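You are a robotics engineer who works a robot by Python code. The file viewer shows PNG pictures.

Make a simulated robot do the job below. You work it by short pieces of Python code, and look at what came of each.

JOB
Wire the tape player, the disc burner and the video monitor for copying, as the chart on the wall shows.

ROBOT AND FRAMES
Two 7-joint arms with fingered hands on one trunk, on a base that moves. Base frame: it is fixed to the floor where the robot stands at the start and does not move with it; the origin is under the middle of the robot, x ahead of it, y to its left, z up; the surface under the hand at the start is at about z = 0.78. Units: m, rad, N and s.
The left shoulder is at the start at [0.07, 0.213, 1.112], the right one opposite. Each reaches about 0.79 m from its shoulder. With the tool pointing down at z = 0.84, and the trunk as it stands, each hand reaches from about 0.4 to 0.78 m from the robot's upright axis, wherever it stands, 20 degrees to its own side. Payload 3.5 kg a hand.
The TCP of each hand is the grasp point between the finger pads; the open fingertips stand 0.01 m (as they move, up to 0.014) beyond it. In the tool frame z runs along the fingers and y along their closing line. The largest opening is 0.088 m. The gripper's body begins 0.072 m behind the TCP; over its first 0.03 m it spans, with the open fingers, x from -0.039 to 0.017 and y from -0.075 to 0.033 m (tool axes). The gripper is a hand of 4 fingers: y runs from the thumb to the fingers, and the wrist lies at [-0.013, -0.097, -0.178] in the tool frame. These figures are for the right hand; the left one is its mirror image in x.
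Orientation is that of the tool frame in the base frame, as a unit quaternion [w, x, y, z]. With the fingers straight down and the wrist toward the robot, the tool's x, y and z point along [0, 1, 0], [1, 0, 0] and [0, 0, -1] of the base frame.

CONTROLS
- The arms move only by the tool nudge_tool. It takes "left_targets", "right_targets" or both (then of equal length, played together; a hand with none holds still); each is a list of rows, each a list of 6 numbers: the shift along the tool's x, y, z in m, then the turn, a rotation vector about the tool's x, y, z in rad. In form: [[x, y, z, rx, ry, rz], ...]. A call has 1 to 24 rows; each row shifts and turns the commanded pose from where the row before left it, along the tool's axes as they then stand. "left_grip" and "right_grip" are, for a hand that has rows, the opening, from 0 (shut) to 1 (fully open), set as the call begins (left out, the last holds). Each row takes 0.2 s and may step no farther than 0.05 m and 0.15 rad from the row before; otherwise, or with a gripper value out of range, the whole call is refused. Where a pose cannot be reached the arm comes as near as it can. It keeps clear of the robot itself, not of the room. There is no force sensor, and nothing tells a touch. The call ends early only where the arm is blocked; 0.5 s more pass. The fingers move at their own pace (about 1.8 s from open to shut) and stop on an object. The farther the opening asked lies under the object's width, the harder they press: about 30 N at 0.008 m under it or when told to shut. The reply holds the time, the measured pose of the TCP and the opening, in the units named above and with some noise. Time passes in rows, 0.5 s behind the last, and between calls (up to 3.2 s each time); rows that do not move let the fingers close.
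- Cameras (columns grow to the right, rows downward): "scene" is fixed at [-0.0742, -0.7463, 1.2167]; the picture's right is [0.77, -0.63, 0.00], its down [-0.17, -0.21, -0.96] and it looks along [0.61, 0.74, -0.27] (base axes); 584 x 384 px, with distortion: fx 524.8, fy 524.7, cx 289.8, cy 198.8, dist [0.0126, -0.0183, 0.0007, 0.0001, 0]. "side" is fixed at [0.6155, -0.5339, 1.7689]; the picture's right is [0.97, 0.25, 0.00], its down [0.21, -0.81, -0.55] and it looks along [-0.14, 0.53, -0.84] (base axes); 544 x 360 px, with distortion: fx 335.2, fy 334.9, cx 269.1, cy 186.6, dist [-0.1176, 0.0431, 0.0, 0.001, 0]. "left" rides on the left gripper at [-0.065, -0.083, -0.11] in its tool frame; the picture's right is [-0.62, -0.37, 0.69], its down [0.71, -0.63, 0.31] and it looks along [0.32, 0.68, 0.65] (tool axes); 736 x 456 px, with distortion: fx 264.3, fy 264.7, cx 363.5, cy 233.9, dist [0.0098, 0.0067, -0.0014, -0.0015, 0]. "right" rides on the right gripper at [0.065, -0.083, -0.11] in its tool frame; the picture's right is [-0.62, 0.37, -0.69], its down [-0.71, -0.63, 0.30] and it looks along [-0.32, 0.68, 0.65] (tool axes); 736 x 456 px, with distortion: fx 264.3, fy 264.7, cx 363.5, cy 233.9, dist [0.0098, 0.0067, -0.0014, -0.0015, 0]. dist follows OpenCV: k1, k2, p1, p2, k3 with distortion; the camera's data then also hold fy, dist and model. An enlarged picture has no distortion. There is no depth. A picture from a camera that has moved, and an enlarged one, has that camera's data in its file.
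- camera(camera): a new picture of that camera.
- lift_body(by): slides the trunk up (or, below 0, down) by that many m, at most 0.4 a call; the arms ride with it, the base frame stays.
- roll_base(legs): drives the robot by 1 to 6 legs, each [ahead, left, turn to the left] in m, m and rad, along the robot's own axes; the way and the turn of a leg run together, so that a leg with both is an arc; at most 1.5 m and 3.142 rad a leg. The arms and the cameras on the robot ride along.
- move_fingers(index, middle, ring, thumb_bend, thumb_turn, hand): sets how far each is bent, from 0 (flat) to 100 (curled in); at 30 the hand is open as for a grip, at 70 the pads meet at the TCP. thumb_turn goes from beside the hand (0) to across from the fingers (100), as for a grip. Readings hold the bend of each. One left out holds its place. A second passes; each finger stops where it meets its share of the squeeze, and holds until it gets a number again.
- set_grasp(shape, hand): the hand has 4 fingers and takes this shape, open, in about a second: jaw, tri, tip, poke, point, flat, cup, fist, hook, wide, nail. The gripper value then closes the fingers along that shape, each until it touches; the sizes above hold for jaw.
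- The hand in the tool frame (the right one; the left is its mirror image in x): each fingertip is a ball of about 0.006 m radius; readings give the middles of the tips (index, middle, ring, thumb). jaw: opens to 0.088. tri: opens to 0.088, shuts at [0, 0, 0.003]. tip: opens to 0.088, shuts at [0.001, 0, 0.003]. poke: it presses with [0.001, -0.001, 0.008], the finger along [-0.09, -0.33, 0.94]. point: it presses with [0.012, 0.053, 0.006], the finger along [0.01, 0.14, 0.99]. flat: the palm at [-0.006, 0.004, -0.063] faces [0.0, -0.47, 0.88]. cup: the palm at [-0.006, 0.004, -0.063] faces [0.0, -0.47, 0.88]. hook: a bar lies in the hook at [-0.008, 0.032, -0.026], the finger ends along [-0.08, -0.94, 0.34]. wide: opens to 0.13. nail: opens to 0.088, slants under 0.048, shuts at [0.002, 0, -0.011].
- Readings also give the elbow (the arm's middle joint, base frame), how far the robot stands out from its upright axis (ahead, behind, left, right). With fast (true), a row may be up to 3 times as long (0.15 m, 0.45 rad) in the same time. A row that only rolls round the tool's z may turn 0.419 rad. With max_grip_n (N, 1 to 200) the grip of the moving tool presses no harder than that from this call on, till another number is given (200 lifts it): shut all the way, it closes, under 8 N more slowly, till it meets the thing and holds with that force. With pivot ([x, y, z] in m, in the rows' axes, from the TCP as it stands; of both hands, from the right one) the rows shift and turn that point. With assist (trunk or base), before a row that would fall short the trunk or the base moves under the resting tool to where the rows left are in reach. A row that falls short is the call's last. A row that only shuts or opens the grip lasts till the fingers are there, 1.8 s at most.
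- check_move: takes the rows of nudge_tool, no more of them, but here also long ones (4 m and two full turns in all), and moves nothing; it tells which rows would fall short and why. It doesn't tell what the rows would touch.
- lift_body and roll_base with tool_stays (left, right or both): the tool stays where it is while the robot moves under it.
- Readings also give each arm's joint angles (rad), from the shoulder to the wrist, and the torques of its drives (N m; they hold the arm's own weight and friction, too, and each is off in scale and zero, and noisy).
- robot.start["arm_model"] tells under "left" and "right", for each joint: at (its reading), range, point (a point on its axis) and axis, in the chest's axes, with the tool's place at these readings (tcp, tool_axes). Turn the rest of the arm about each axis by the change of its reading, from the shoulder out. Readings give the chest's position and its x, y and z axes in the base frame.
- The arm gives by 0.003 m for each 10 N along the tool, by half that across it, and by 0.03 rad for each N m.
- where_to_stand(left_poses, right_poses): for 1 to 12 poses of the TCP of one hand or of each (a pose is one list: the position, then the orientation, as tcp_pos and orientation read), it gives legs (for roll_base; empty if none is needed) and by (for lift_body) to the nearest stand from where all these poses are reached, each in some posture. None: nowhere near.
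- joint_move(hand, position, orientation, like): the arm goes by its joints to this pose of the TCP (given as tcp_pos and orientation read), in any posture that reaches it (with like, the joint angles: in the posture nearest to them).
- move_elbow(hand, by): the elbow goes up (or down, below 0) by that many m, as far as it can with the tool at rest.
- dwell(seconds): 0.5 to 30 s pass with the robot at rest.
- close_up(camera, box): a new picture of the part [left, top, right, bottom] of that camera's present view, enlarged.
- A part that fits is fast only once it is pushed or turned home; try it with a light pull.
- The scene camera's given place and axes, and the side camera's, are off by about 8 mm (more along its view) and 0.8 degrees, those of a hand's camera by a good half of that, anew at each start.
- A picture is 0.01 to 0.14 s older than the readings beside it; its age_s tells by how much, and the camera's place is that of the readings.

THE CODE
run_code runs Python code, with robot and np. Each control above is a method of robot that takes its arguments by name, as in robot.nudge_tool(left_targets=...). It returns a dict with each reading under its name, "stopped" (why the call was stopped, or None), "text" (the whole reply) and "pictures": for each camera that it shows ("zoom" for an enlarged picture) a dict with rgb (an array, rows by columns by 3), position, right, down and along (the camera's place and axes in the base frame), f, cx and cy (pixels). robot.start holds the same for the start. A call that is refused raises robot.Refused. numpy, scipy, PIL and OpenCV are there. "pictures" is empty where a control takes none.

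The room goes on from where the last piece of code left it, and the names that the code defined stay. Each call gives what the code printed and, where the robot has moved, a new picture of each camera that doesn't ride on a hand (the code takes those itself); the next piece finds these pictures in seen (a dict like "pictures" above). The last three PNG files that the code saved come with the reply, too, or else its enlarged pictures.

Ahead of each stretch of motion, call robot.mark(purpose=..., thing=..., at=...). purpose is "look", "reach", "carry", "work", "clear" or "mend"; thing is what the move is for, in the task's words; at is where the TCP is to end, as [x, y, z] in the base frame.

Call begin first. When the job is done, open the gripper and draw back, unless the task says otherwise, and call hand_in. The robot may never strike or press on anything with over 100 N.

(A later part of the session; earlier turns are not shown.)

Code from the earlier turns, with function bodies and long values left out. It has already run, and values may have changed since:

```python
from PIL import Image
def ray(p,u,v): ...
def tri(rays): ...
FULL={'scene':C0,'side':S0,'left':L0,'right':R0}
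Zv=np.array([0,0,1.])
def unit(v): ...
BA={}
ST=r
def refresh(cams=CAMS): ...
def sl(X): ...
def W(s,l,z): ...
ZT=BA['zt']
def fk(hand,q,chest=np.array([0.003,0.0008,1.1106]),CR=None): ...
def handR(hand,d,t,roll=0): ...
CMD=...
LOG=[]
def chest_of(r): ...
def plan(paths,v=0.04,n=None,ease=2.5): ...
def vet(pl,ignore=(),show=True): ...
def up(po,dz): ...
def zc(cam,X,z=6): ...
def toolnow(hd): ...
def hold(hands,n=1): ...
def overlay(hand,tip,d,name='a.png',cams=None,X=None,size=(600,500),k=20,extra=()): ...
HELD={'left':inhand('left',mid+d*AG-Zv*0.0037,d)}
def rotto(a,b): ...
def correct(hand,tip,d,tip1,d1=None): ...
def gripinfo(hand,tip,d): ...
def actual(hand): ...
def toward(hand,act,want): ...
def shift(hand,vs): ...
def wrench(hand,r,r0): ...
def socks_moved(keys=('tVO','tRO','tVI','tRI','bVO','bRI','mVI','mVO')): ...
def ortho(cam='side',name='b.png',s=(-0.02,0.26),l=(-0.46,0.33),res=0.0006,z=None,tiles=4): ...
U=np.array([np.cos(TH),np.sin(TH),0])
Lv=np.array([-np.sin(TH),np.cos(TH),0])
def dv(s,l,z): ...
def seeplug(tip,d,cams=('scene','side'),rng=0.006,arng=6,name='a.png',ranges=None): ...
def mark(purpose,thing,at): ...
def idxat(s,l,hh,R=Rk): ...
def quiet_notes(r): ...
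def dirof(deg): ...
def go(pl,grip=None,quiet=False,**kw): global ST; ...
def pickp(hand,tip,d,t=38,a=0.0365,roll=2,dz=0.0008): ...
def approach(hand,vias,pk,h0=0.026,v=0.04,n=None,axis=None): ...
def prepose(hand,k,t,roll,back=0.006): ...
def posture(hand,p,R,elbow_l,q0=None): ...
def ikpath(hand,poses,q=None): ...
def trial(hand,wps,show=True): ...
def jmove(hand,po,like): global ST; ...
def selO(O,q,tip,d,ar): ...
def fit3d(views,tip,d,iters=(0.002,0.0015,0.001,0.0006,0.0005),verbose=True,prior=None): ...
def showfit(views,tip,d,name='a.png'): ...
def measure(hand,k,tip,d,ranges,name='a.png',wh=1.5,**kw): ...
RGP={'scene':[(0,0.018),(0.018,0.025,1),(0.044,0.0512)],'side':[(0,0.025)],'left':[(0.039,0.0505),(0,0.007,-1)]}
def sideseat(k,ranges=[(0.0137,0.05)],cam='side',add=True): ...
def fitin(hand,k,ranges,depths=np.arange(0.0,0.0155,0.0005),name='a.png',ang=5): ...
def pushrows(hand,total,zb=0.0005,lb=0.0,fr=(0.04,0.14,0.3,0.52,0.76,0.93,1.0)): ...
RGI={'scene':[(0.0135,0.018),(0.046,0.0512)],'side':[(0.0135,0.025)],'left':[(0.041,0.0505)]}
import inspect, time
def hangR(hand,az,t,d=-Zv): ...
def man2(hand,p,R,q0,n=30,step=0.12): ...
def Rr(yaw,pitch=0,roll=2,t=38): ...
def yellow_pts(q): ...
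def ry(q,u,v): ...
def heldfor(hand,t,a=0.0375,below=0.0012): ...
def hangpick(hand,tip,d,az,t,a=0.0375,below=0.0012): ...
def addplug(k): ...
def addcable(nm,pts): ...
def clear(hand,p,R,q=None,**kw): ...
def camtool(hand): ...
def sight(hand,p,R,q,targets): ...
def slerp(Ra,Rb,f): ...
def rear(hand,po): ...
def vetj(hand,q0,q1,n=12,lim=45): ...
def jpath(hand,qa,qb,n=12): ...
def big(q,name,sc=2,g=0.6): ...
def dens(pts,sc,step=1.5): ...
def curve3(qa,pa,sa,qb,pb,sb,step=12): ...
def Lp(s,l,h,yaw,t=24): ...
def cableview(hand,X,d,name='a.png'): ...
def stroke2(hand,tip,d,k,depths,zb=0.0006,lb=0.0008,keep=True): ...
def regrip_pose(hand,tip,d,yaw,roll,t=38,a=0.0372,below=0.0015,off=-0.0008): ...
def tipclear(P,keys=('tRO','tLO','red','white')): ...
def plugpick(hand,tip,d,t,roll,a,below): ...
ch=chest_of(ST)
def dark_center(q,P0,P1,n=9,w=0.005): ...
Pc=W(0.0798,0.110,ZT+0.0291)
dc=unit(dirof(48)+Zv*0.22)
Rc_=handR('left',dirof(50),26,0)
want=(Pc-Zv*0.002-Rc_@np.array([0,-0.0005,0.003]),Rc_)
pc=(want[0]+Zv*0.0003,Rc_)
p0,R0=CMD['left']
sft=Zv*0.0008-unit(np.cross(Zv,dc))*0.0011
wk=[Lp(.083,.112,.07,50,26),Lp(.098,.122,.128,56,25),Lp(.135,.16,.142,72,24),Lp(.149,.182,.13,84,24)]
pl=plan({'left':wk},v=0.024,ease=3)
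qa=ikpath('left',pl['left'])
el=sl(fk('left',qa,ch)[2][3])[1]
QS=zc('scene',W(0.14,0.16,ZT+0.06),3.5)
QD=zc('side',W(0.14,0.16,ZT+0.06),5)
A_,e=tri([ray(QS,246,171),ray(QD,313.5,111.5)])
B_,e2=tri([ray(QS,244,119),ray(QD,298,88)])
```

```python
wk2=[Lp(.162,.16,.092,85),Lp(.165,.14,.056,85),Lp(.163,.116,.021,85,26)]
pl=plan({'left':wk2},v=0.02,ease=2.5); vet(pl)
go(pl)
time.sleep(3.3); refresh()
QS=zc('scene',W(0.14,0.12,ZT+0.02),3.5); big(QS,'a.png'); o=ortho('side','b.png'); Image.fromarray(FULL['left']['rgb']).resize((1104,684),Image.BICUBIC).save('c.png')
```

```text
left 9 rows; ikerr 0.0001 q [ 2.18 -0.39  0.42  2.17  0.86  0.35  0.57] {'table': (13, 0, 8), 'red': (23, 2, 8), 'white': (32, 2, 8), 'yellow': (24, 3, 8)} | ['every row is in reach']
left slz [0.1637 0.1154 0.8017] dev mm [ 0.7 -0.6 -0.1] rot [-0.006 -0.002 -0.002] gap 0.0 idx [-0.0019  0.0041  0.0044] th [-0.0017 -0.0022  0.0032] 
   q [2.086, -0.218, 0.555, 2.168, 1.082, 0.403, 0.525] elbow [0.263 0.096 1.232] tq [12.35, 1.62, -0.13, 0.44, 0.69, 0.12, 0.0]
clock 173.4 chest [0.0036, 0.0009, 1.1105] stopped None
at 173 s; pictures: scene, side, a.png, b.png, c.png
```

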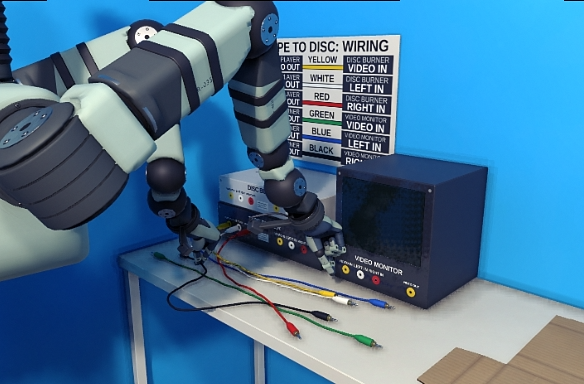

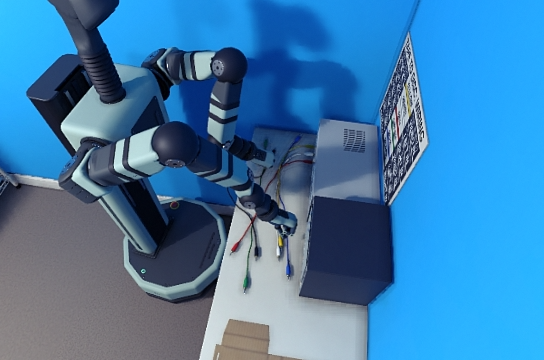

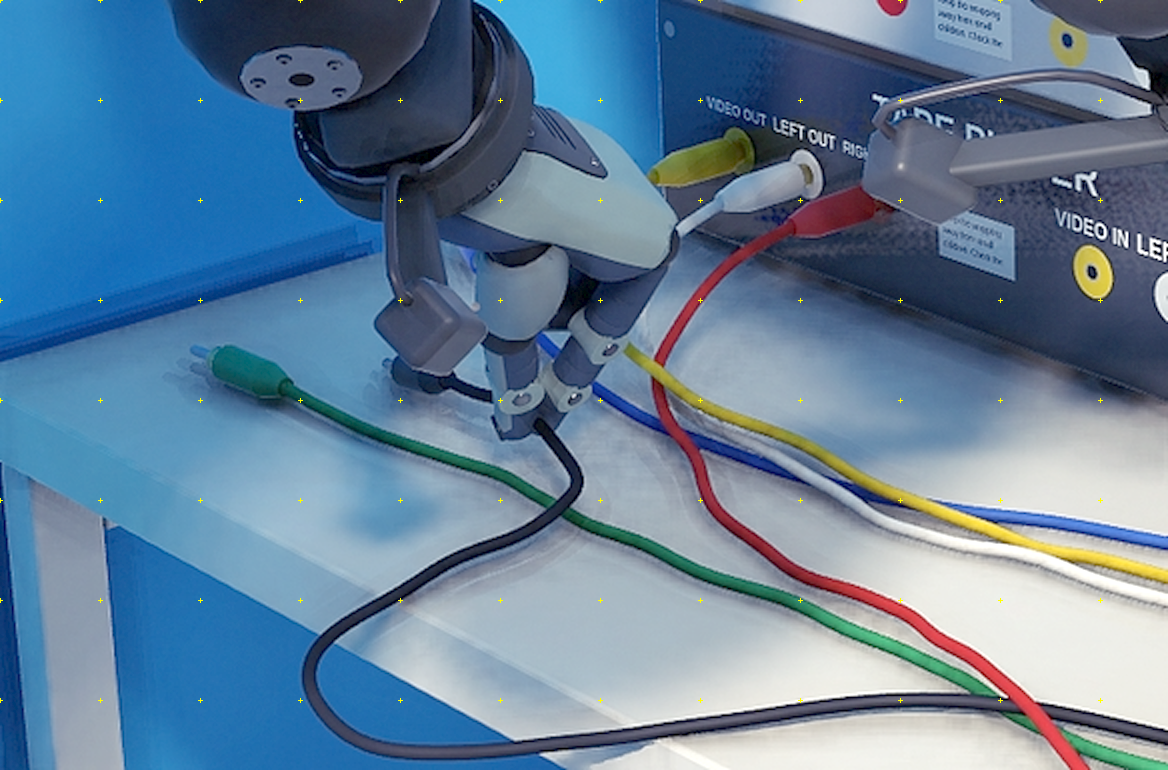

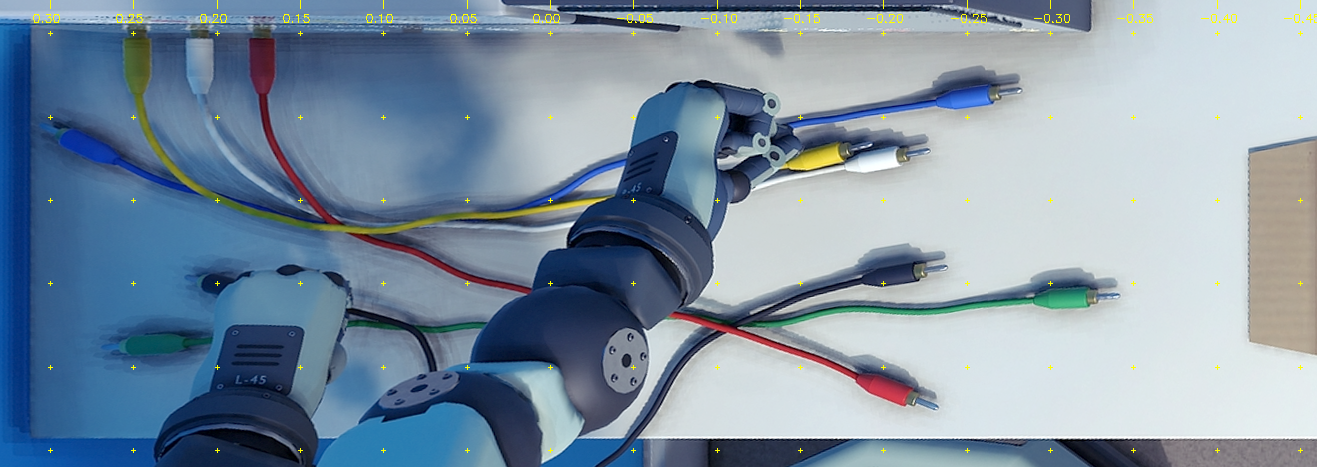

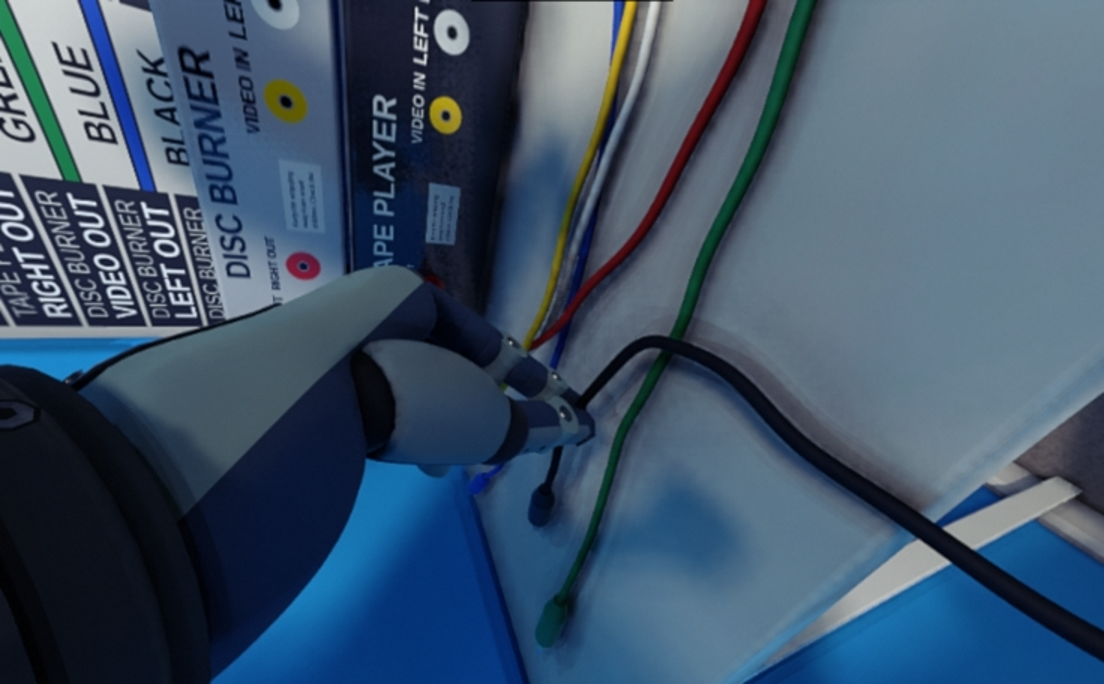

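```python
pk=pickp('left',W(0.147,0.216,ZT+0.006),dirof(80)); p0,R0=CMD['left']
go(shift('left',[-Zv*0.004]*2),grip={'left':0.22},quiet=True)
pl=plan({'left':[(p0+dv(-0.001,0.012,0.014),R0),up(pk,0.026)]},v=0.034); vet(pl)
mark('reach','black lead, left-hand plug',pk[0])
go(pl)
time.sleep(2); refresh()
tK,dK=seeplug(W(0.147,0.216,ZT+0.006),dirof(82),cams=('scene','left'),rng=0.007,arng=14,name='b.png')
overlay('left',tK,dK,'a.png',k=14); o=ortho('side','c.png')
```

```text
left 6 rows; ikerr 0.0001 q [ 2.07 -0.18  0.46  2.2   1.15  0.46  0.36] {'table': (15, 0, 0), 'red': (25, 2, 0), 'white': (33, 2, 0), 'yellow': (25, 3, 0)} | ['every row is in reach']
left slz [0.1538 0.1785 0.8146] dev mm [ 0.3  0.1 -0.5] rot [ 0.     0.002 -0.003] gap 0.0199 idx [-0.0002  0.0158  0.0048] th [ 0.0001 -0.0163  0.0022] 
   q [2.072, -0.185, 0.452, 2.215, 1.145, 0.468, 0.374] elbow [0.256 0.107 1.228] tq [12.56, 0.84, -0.37, 1.07, 1.01, 0.23, 0.07]
clock 175.9 chest [0.0047, 0.0014, 1.1125] stopped None
plug tip [0.1482 0.2204 0.7868] yaw 90.0 moved [ 4.4 -1.8  8. ] score 1.98
at 176 s; pictures: scene, side, b.png, a.png, c.png
```

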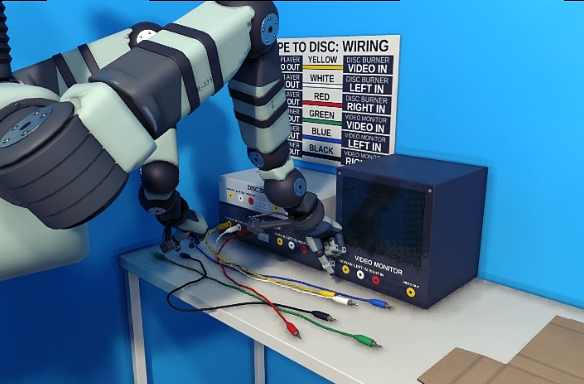

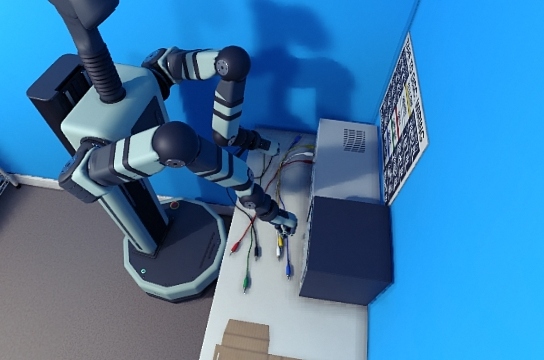

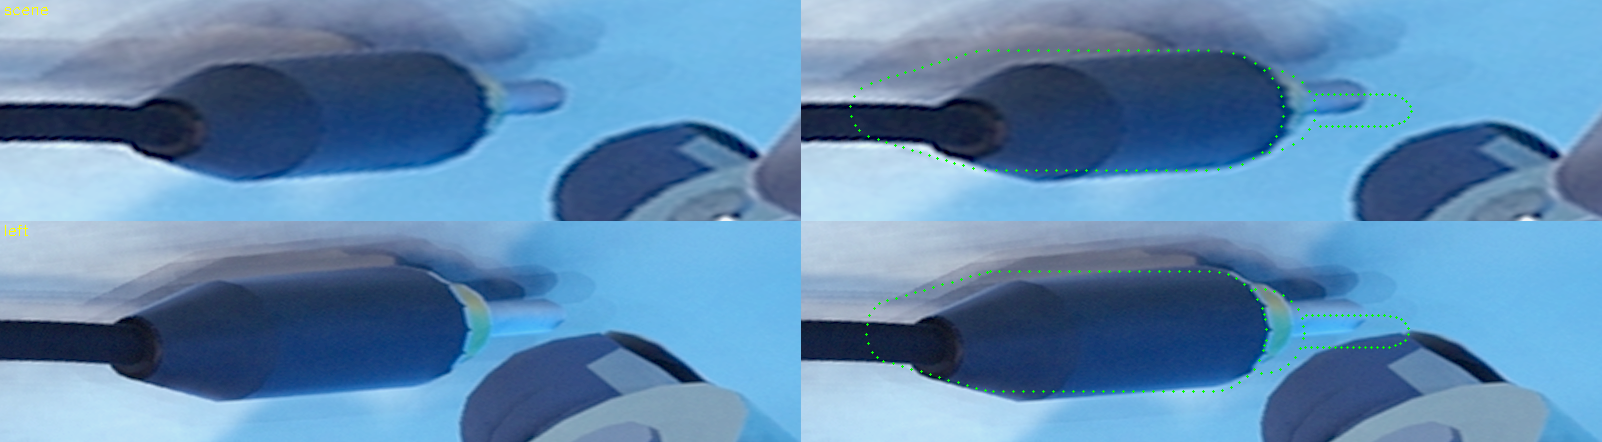

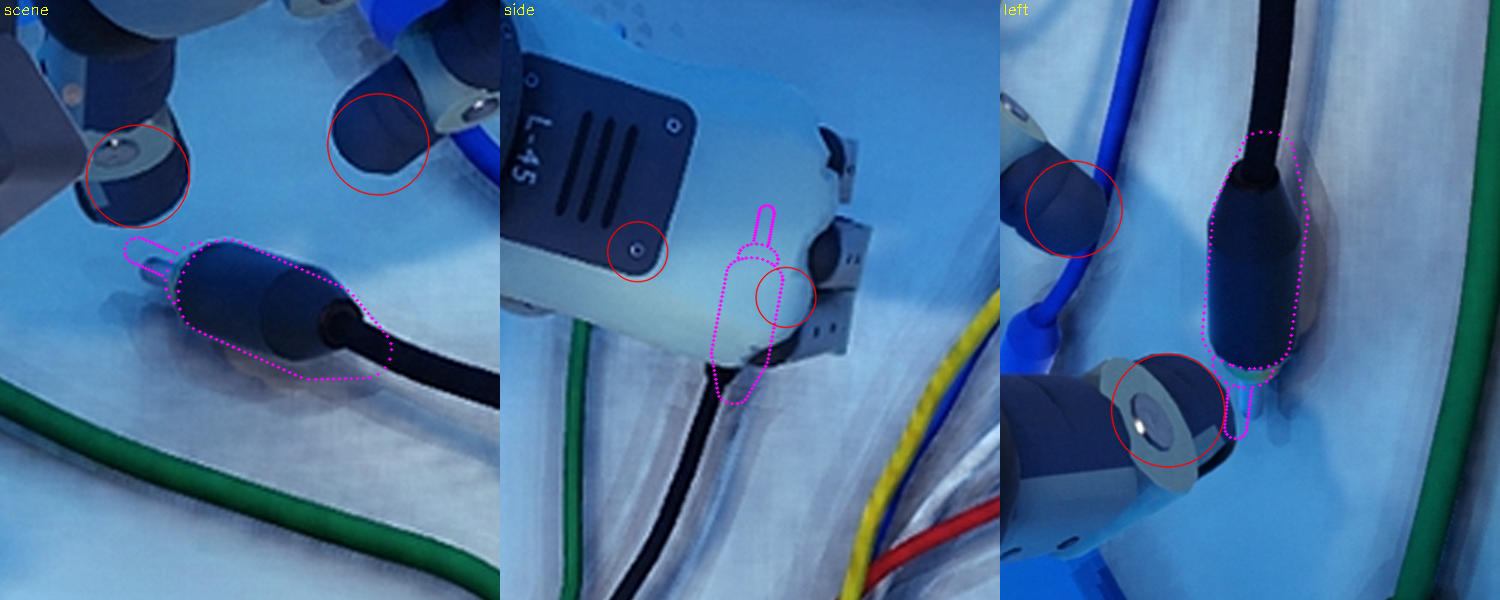

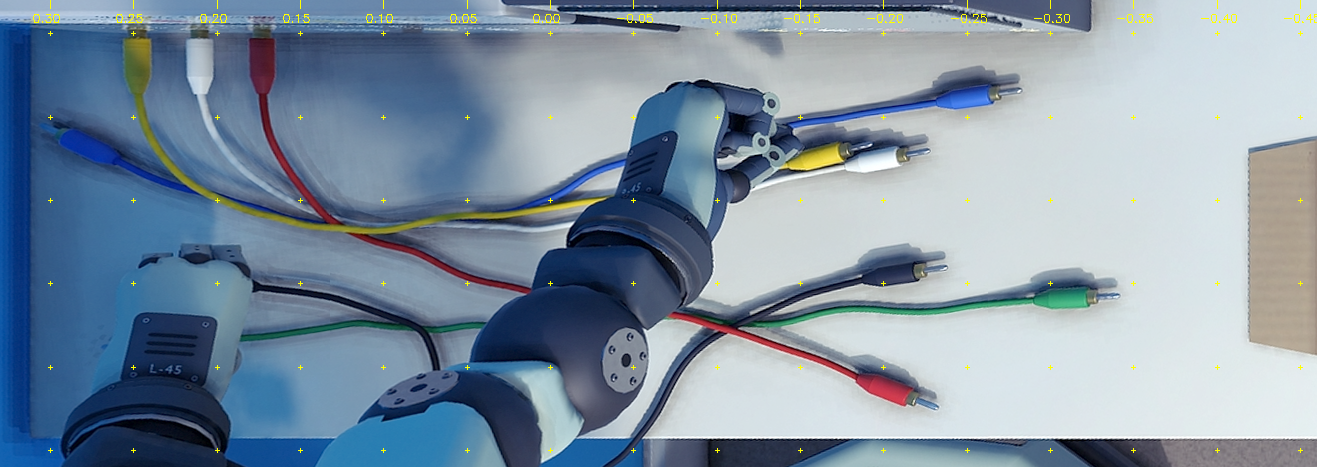

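```python
t0=W(0.148,0.221,ZT+0.002); d0=unit(dirof(87)-Zv*0.2)
tK,dK=measure('left',None,t0,d0,{'scene':[(0,0.0512)],'left':[(0,0.0505)]},name='a.png',iters=(0.003,0.003,0.002,0.002,0.0015,0.001,0.0006,0.0005))
print(sl(tK)-[0,0,ZT],sl(tK-dK*0.037)-[0,0,ZT],'yaw',np.degrees(np.arctan2(dK@Lv,dK@U)),'pitch',np.degrees(np.arcsin(dK[2])))
```

```text
state fix left ['bRO'] [ 0.  -0.1  0.3  0.2 -0.4 -0.2] res [-0.1 -0. ]
fit [('scene', 300, 312, 0.15), ('left', 317, 322, 0.13)] sd [0.11 0.19 0.1  0.04 0.03]
[0.1463 0.2196 0.0024] [0.1506 0.1834 0.0086] yaw 83.22486988032257 pitch -9.55015112270872
at 176 s; pictures: a.png
```

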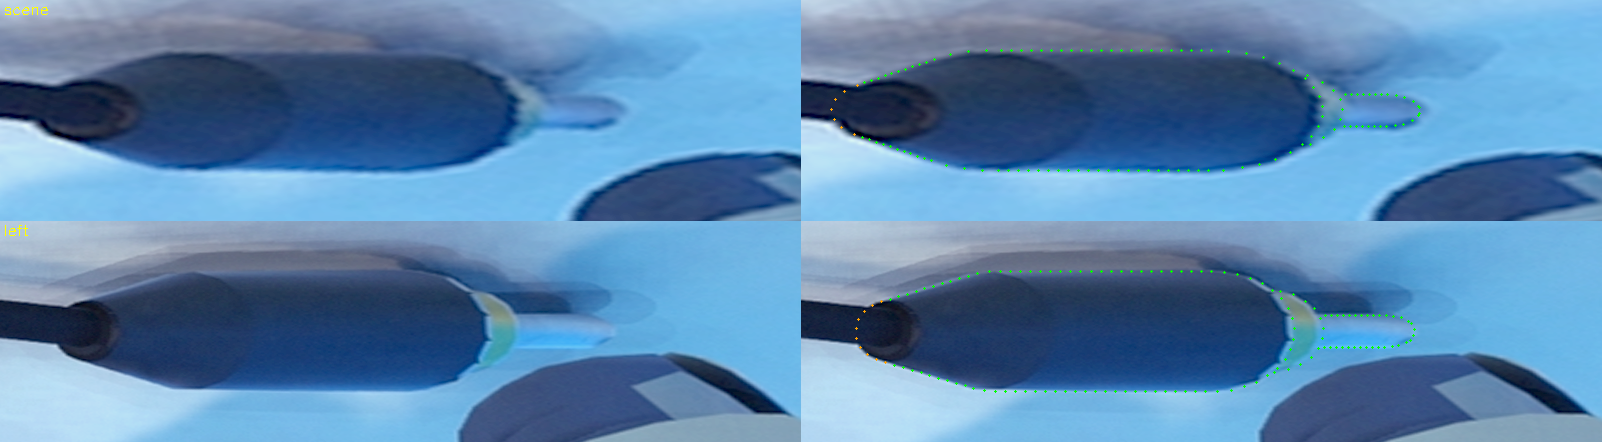

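```python
pk=plugpick('left',tK,dK,36,1,0.0365,0.0012); pk=(pk[0]-Zv*0.0003,pk[1]); p0,R0=CMD['left']
print(sl(pk[0]+pk[1]@np.array([0,0,0.003]))-[0,0,ZT])
def descend(hand,pk):
    p0,R0=CMD[hand]
    return {hand:[(pk[0]+(p0-pk[0])*np.array([w,w,0])+Zv*(p0[2]-pk[0][2])*z,slerp(pk[1],R0,w)) for w,z in ((0.5,0.8),(0.1,0.45),(0,0.14),(0,0))]}
pl=descend('left',pk); vet(pl)
r0=ST
go(pl); print(wrench('left',ST,r0))
refresh(); gripinfo('left',tK,dK); overlay('left',tK,dK,'a.png')
```

```text
[0.1497 0.1837 0.0068]
left 4 rows; ikerr 0.0000 q [ 2.05 -0.01  0.41  2.2   0.98  0.6   0.31] {'table': (2, 0, 3), 'red': (37, 3, 2), 'white': (23, 3, 3), 'yellow': (10, 3, 3)} | ['every row is in reach']
left slz [0.1487 0.1824 0.7911] dev mm [-1.1  0.1  0.8] rot [ 0.     0.004 -0.002] gap 0.0199 idx [-0.0002  0.0158  0.0048] th [ 0.0001 -0.0163  0.0022] 
   q [2.051, 0.0, 0.414, 2.201, 0.988, 0.604, 0.297] elbow [0.242 0.161 1.23 ] tq [13.01, -0.14, -0.2, 0.54, 0.56, 0.35, -0.04]
clock 177.1 chest [0.0047, 0.0001, 1.1136] stopped None
[1.  0.9 2.1]
in hand [30.0125 -1.1455 23.8226] [0.8089 0.002  0.588 ]
   index a 35.6 up -2.4 lat -17.0 r 17.2
   thumb a 36.9 up -0.1 lat 15.1 r 15.1
at 177 s; pictures: scene, side, a.png
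```

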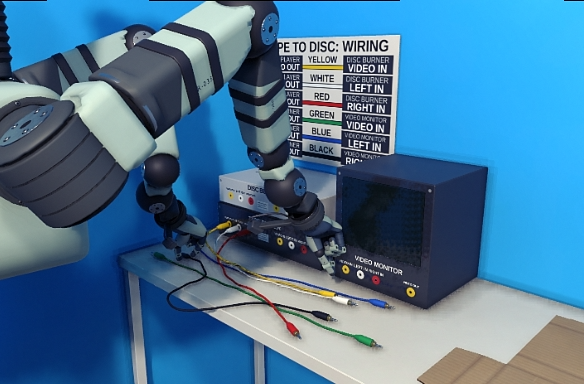

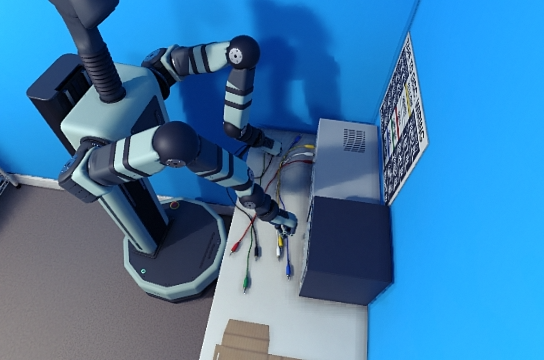

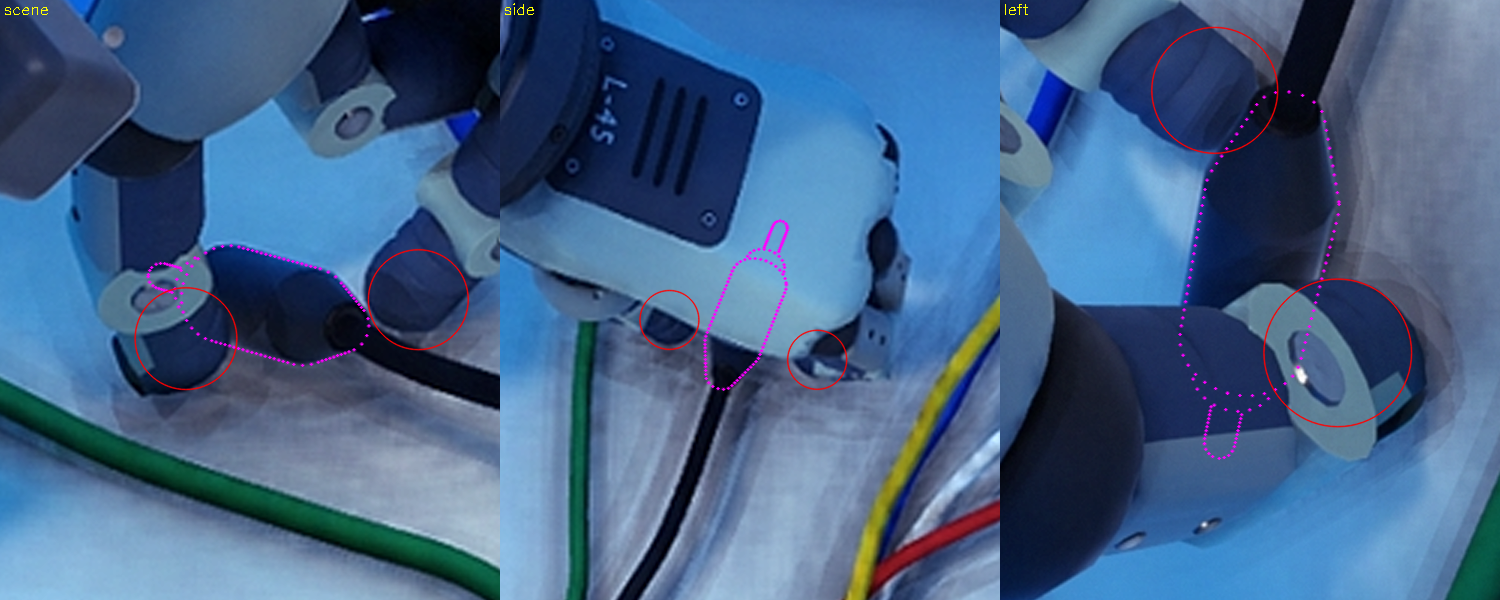

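```python
def offs(H,hand): 
    sg=1 if hand=='left' else -1; return (H[0][2]*H[1][0]-H[0][0]*H[1][2])*1000*sg
go(hold(['left'],2),grip={'left':0.0},max_grip_n=7)
time.sleep(1); refresh()
tK,dK=measure('left',None,tK,dK,{'scene':[(0.041,0.0512)],'left':[(0.036,0.0505)]},name='b.png',iters=(0.002,0.0015,0.001,0.0006))
HL=gripinfo('left',tK,dK); print(offs(HL,'left')); overlay('left',tK,dK,'a.png')
HELD['left']=(np.array([0.030,-0.002,0.0237]),unit([0.81,-0.04,0.585]))
p0,R0=CMD['left']; pre=prepose('left','bRO',36,12,back=0.007); ch=chest_of(ST)
for f in (0.25,0.35):
    wps=[(p0+dv(0.0,-0.002,0.03),R0),(W(0.095,0.135,ZT+0.105),slerp(R0,pre[1],f))]
    pl=plan({'left':wps},v=0.046); vet(pl); qa=ikpath('left',pl['left']); print(sl(fk('left',qa,ch)[2][3])[1])
    q1=posture('left',*pre,0.19); vetj('left',qa,q1)
```

```text
left slz [0.1489 0.1825 0.7911] dev mm [-0.9  0.1  0.8] rot [ 0.     0.004 -0.002] gap 0.0097 idx [-0.0008  0.0081  0.0023] th [ 0.0002 -0.0117  0.0021] 
   q [2.051, 0.0, 0.414, 2.201, 0.988, 0.604, 0.295] elbow [0.242 0.161 1.23 ] tq [13.31, 0.74, 0.07, 0.55, 0.62, 0.32, 0.02]
clock 178.6 chest [0.0047, 0.0002, 1.1136] stopped None
state fix left ['bLO', 'bRO'] [-0.3  0.8 -0.1 -0.4  0.1  1.1] res [ 0.2  0.2 -0.1 -0. ]
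fit [('scene', 72, 74, 0.13), ('left', 79, 87, 0.12)] sd [0.58 0.22 0.4  0.4  0.27]
in hand [31.0574  2.6924 25.31  ] [0.8018 0.0728 0.5931]
   index a 38.8 up -0.4 lat -8.3 r 8.3
   thumb a 39.6 up 0.3 lat 11.5 r 11.5
1.8736532082661572
left 6 rows; ikerr 0.0000 q [ 2.34  0.16  0.51  2.18  0.77  0.48 -0.39] {'table': (12, 0, 0), 'red': (39, 3, 0), 'white': (28, 3, 0), 'yellow': (16, 3, 0)} | ['every row is in reach']
0.2104970054542678
q1 [ 2.36  0.   -0.28  1.92 -0.7   0.07 -1.78] {'tape': (41, 0, 0.92), 'burner': (33, 9, 0.92), 'wallL': (41, 22, 1.0), 'tRO': (33, 0, 0.58), 'red': (24, 0, 0.42), 'white': (37, 1, 0.5), 'yellow': (39, 1, 0.42)}
[[ 0.095  0.135  0.886  0.079  0.169  0.88  -5.641]
 [ 0.094  0.137  0.865  0.075  0.169  0.859 -6.748]
 [ 0.089  0.138  0.853  0.065  0.167  0.846 -8.102]
 [ 0.08   0.138  0.851  0.051  0.162  0.843 -8.807]
 [ 0.068  0.137  0.857  0.035  0.154  0.85  -7.99 ]
 [ 0.056  0.135  0.872  0.019  0.145  0.868 -5.077]
 [ 0.045  0.133  0.896  0.007  0.134  0.895 -0.   ]]
left 7 rows; ikerr 0.0001 q [ 2.36  0.24  0.48  2.21  0.66  0.54 -0.63] {'wallL': (25, 23, 6), 'table': (12, 0, 0), 'red': (39, 3, 0), 'white': (28, 3, 0), 'yellow': (16, 3, 0)} | ['every row is in reach']
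0.23487247403047565
q1 [ 2.36  0.   -0.28  1.92 -0.7   0.07 -1.78] {'tape': (41, 0, 0.92), 'burner': (33, 9, 0.92), 'wallL': (25, 23, 0.0), 'tRO': (35, 0, 0.58), 'red': (28, 0, 0.42), 'white': (39, 1, 0.5), 'yellow': (42, 1, 0.42)}
[[ 0.095  0.135  0.886  0.074  0.167  0.881 -4.318]
 [ 0.093  0.136  0.867  0.069  0.166  0.861 -5.824]
 [ 0.087  0.137  0.856  0.06   0.163  0.85  -7.082]
 [ 0.078  0.137  0.854  0.047  0.158  0.848 -7.507]
 [ 0.066  0.136  0.86   0.032  0.152  0.855 -6.59 ]
 [ 0.055  0.135  0.875  0.018  0.144  0.87  -4.06 ]
 [ 0.045  0.133  0.896  0.007  0.134  0.895 -0.   ]]
at 179 s; pictures: scene, side, b.png, a.png
```

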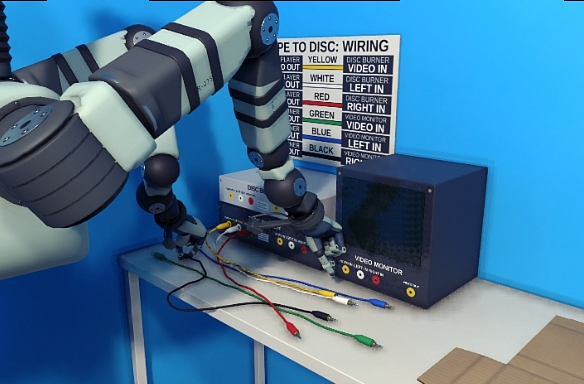

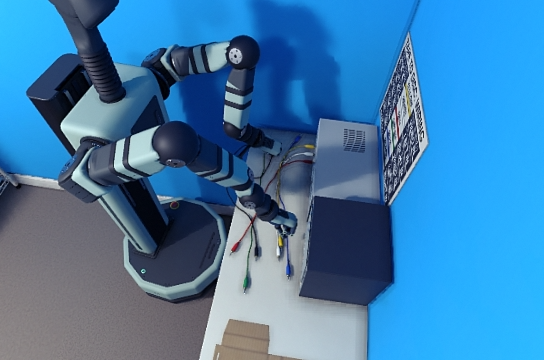

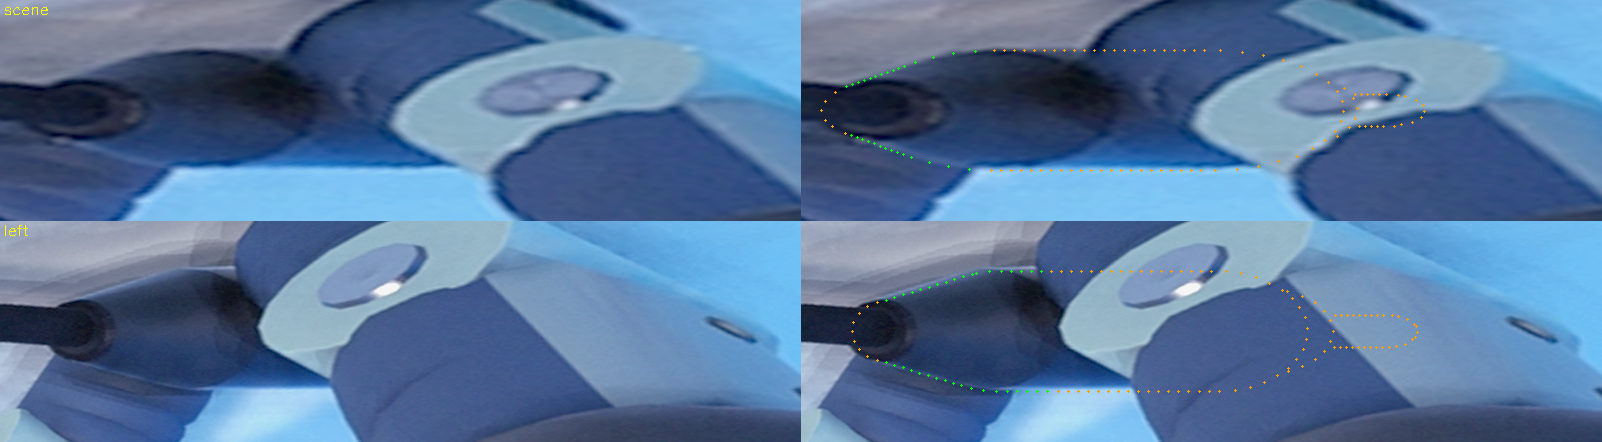

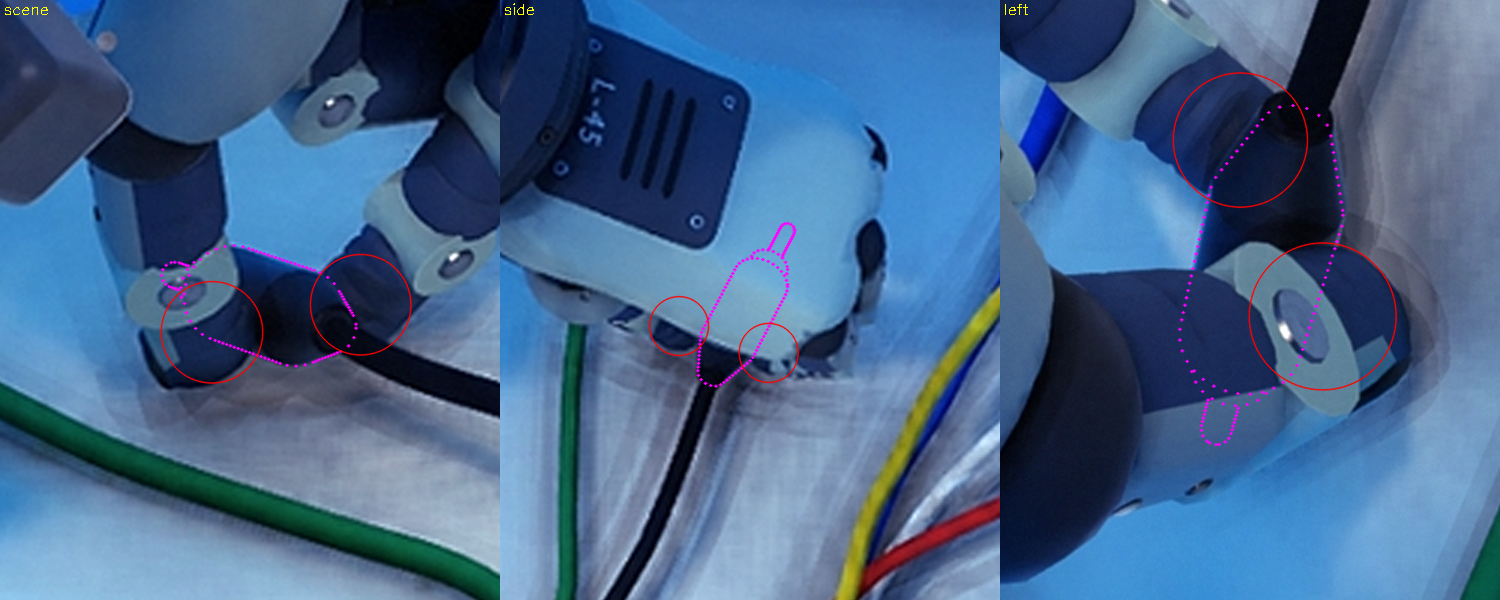

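```python
wps=[(p0+dv(0.0,-0.002,0.03),R0),(W(0.095,0.135,ZT+0.105),slerp(R0,pre[1],0.24))]
pl=plan({'left':wps},v=0.04)
mark('carry','black plug to disc burner RIGHT OUT',pre[0])
go(pl,max_grip_n=13)
ft=np.array(ST['left_fingertips']); assert ft[0,1]-ft[3,1]>0.015
q1=posture('left',*pre,0.19)
jmove('left',pre,q1)
refresh()
p,R=toolnow('left'); tip=p+R@HELD['left'][0]; d=R@HELD['left'][1]
tip,d=measure('left','bRO',tip,d,RGP,name='a.png',iters=(0.003,0.003,0.002,0.0015,0.001,0.0006,0.0005))
HL=gripinfo('left',tip,d); print('offset',offs(HL,'left'))
```

```text
left slz [0.0959 0.1359 0.8862] dev mm [0.9 0.9 0.4] rot [-0.002 -0.004 -0.001] gap 0.0096 idx [-0.0009  0.0076  0.0034] th [ 0.0002 -0.0117  0.0021] 
   q [2.356, 0.147, 0.511, 2.189, 0.78, 0.475, -0.351] elbow [0.285 0.211 1.301] tq [12.92, 0.2, 1.23, -1.5, 0.24, 0.35, 0.05]
clock 180.5 chest [0.0042, 0.0011, 1.1117] stopped None
left slz [0.0446 0.1344 0.8972] dev mm [-0.5  1.2  0.9] rot [-0.005 -0.001 -0.001] gap 0.0073 idx [-0.0013  0.0082  0.0035] th [-0.0009 -0.0121  0.0018] 
   q [2.384, 0.026, -0.257, 1.932, -0.681, 0.056, -1.796] elbow [0.288 0.194 1.31 ] tq [14.51, -0.85, -1.22, -2.1, -0.71, 0.33, 0.06]
clock 182.8 chest [0.0042, 0.0015, 1.1118] stopped None
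state fix left ['bLO', 'tVI', 'tLI', 'tRI', 'mVI', 'mLI'] [ 0.4 -0.6  0.6 -0.2 -0.8 -0.1] res [-0.1 -0.1 -0.  -0.  -0.1 -0.  -0.   0.2  0.  -0.1  0.1 -0. ]
fit [('scene', 203, 223, 0.09), ('side', 249, 250, 0.17), ('left', 89, 106, 0.14)] sd [0.02 0.04 0.03 0.05 0.03]
tip vs bRO (s,l,z) mm [ 6.44  2.23 -0.16] yaw/pitch deg [ 1.8 -0.3]
in hand [29.7711 -4.0877 24.6175] [ 0.8018 -0.0696  0.5935]
   index a 38.3 up -1.5 lat -9.6 r 9.8
   thumb a 37.6 up 0.1 lat 10.7 r 10.7
offset 2.0694917467363285
at 183 s; pictures: scene, side, a.png
```

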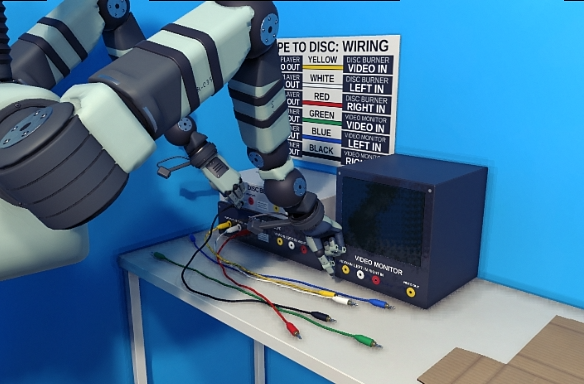

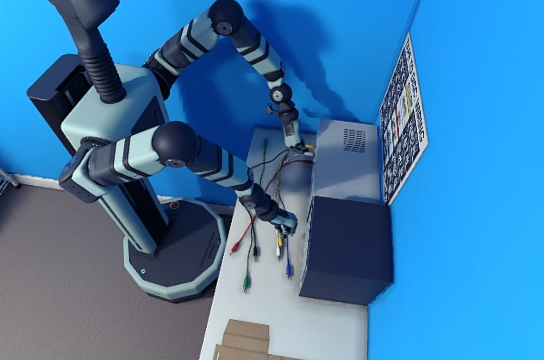

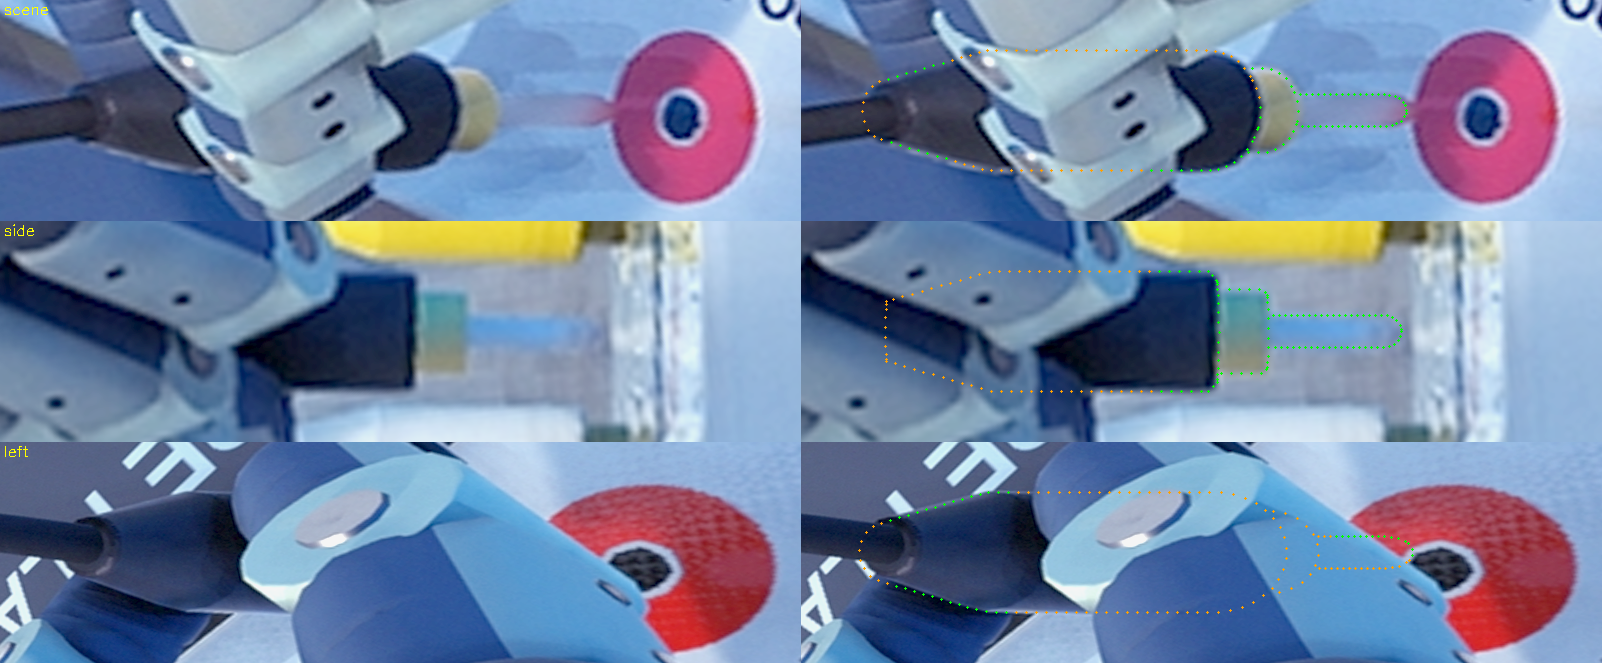

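```python
def lineup(hand,k,tip,d,back=0.002,ranges=None):
    S=BA['sock'][k]; tg=correct(hand,tip,d,S-U*back); p0,R0=CMD[hand]
    go({hand:[(p0+(tg[0]-p0)*0.6,slerp(R0,tg[1],0.7)),tg]},quiet=True)
    refresh()
    return measure(hand,k,S-U*back,U,ranges or RGP,name='a.png',iters=(0.002,0.0015,0.001,0.0006,0.0005))
mark('work','black plug into disc burner RIGHT OUT',CMD['left'][0]+U*0.02)
tip,d=lineup('left','bRO',tip,d); r_free=ST
```

```text
state fix left ['bLO', 'tVI', 'tLI', 'tRI', 'mVI', 'mLI'] [-0.6 -0.7  0.2  0.2  0.5 -0.2] res [-0.1  0.2  0.1 -0.3 -0.2 -0.5 -0.1  0.   0.1  0.2  0.2  0.3]
fit [('scene', 205, 226, 0.12), ('side', 248, 250, 0.17), ('left', 87, 106, 0.27)] sd [0.02 0.06 0.04 0.06 0.04]
tip vs bRO (s,l,z) mm [ 2.25 -0.56  0.51] yaw/pitch deg [-1.   0.1]
at 184 s; pictures: scene, side, a.png
```

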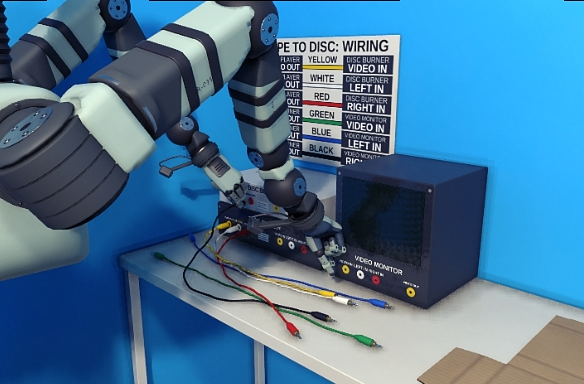

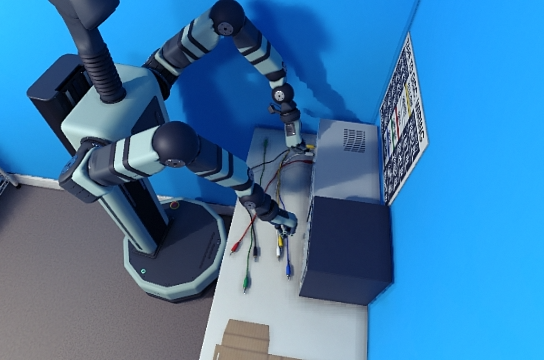

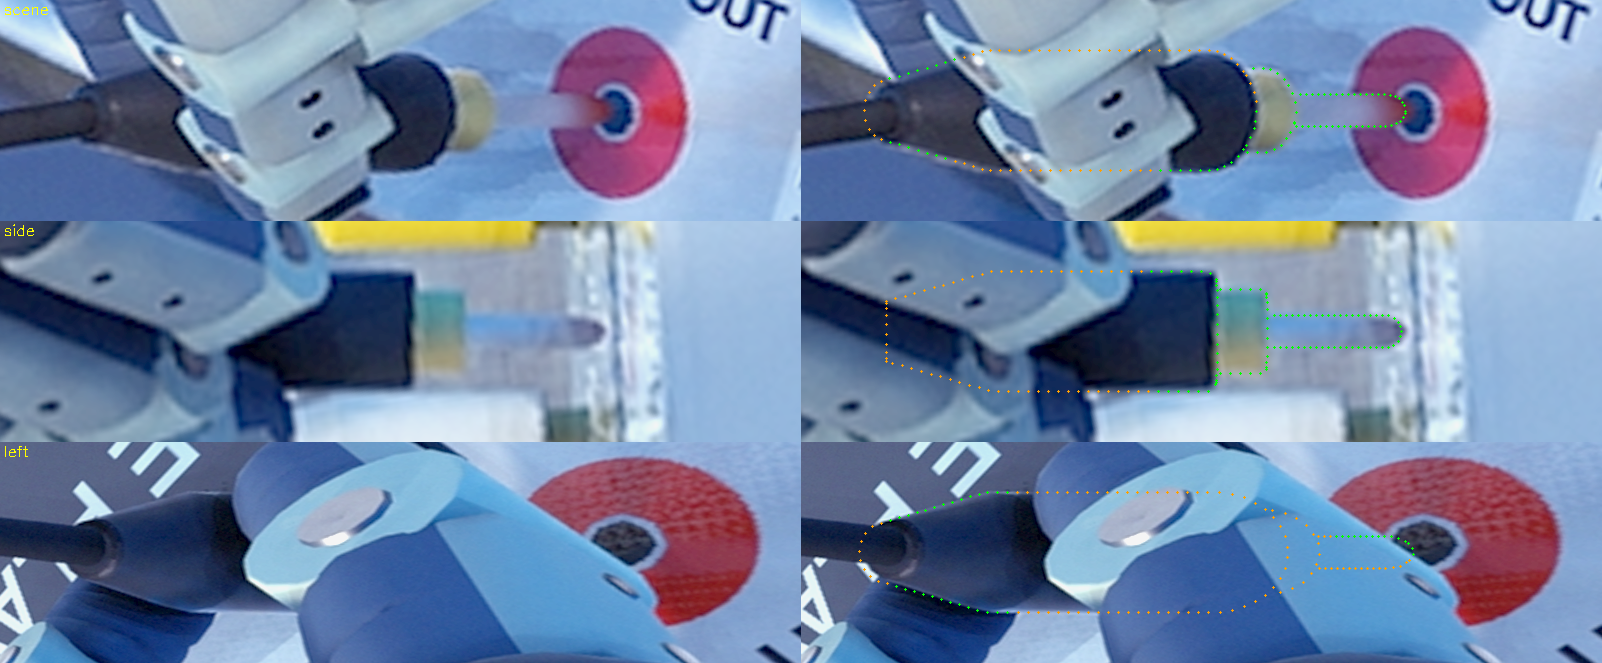

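```python
def enter(hand,k,tip,d,ranges=None,lb=(0.0008,0.0013),zb=(0.0004,0.0007)):
    sg=1 if hand=='left' else -1
    go(stroke2(hand,tip,d,k,[0.0,0.003,0.0065,0.009],zb[0],lb[0]),quiet=True); print('in',wrench(hand,ST,r_free),ST[hand+'_fingertips'][0],ST[hand+'_fingertips'][3])
    b=Lv*lb[1]*sg+Zv*zb[1]
    go(shift(hand,[b*0.3,b*0.7,b+U*0.001,b+U*0.002]),grip={hand:0.0},max_grip_n=30); print(wrench(hand,ST,r_free))
    refresh(); tip,d=fitin(hand,k,ranges or RGI); H=gripinfo(hand,tip,d); print('offset %.1f'%offs(H,hand)); return tip,d
tip,d=enter('left','bRO',tip,d)
```

```text
in [3.3 0.1 0.1] [-0.0025, 0.0083, 0.0032] [-0.001, -0.0105, 0.0016]
left slz [0.0296 0.134  0.896 ] dev mm [ 2.1 -0.7 -0.8] rot [-0.005  0.005  0.001] gap 0.0063 idx [-0.0025  0.0083  0.0032] th [ 0.0004 -0.0086  0.0015] 
   q [2.349, 0.045, -0.257, 1.845, -0.693, -0.002, -1.792] elbow [0.285 0.199 1.299] tq [15.64, -0.7, -1.71, -4.28, -0.45, 1.1, -0.11]
clock 186.1 chest [0.0034, 0.0003, 1.1121] stopped None
[ 4.7 -0.7 -0.2]
bRO depth 7.4 mm yaw -2.5 pitch -1.5 score 3.14
in hand [28.8233 -1.4716 23.3466] [ 0.798  -0.0233  0.6022]
   index a 37.4 up -2.8 lat -8.9 r 9.3
   thumb a 35.7 up 0.3 lat 8.0 r 8.0
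offset 1.3
at 186 s; pictures: scene, side, a.png
```

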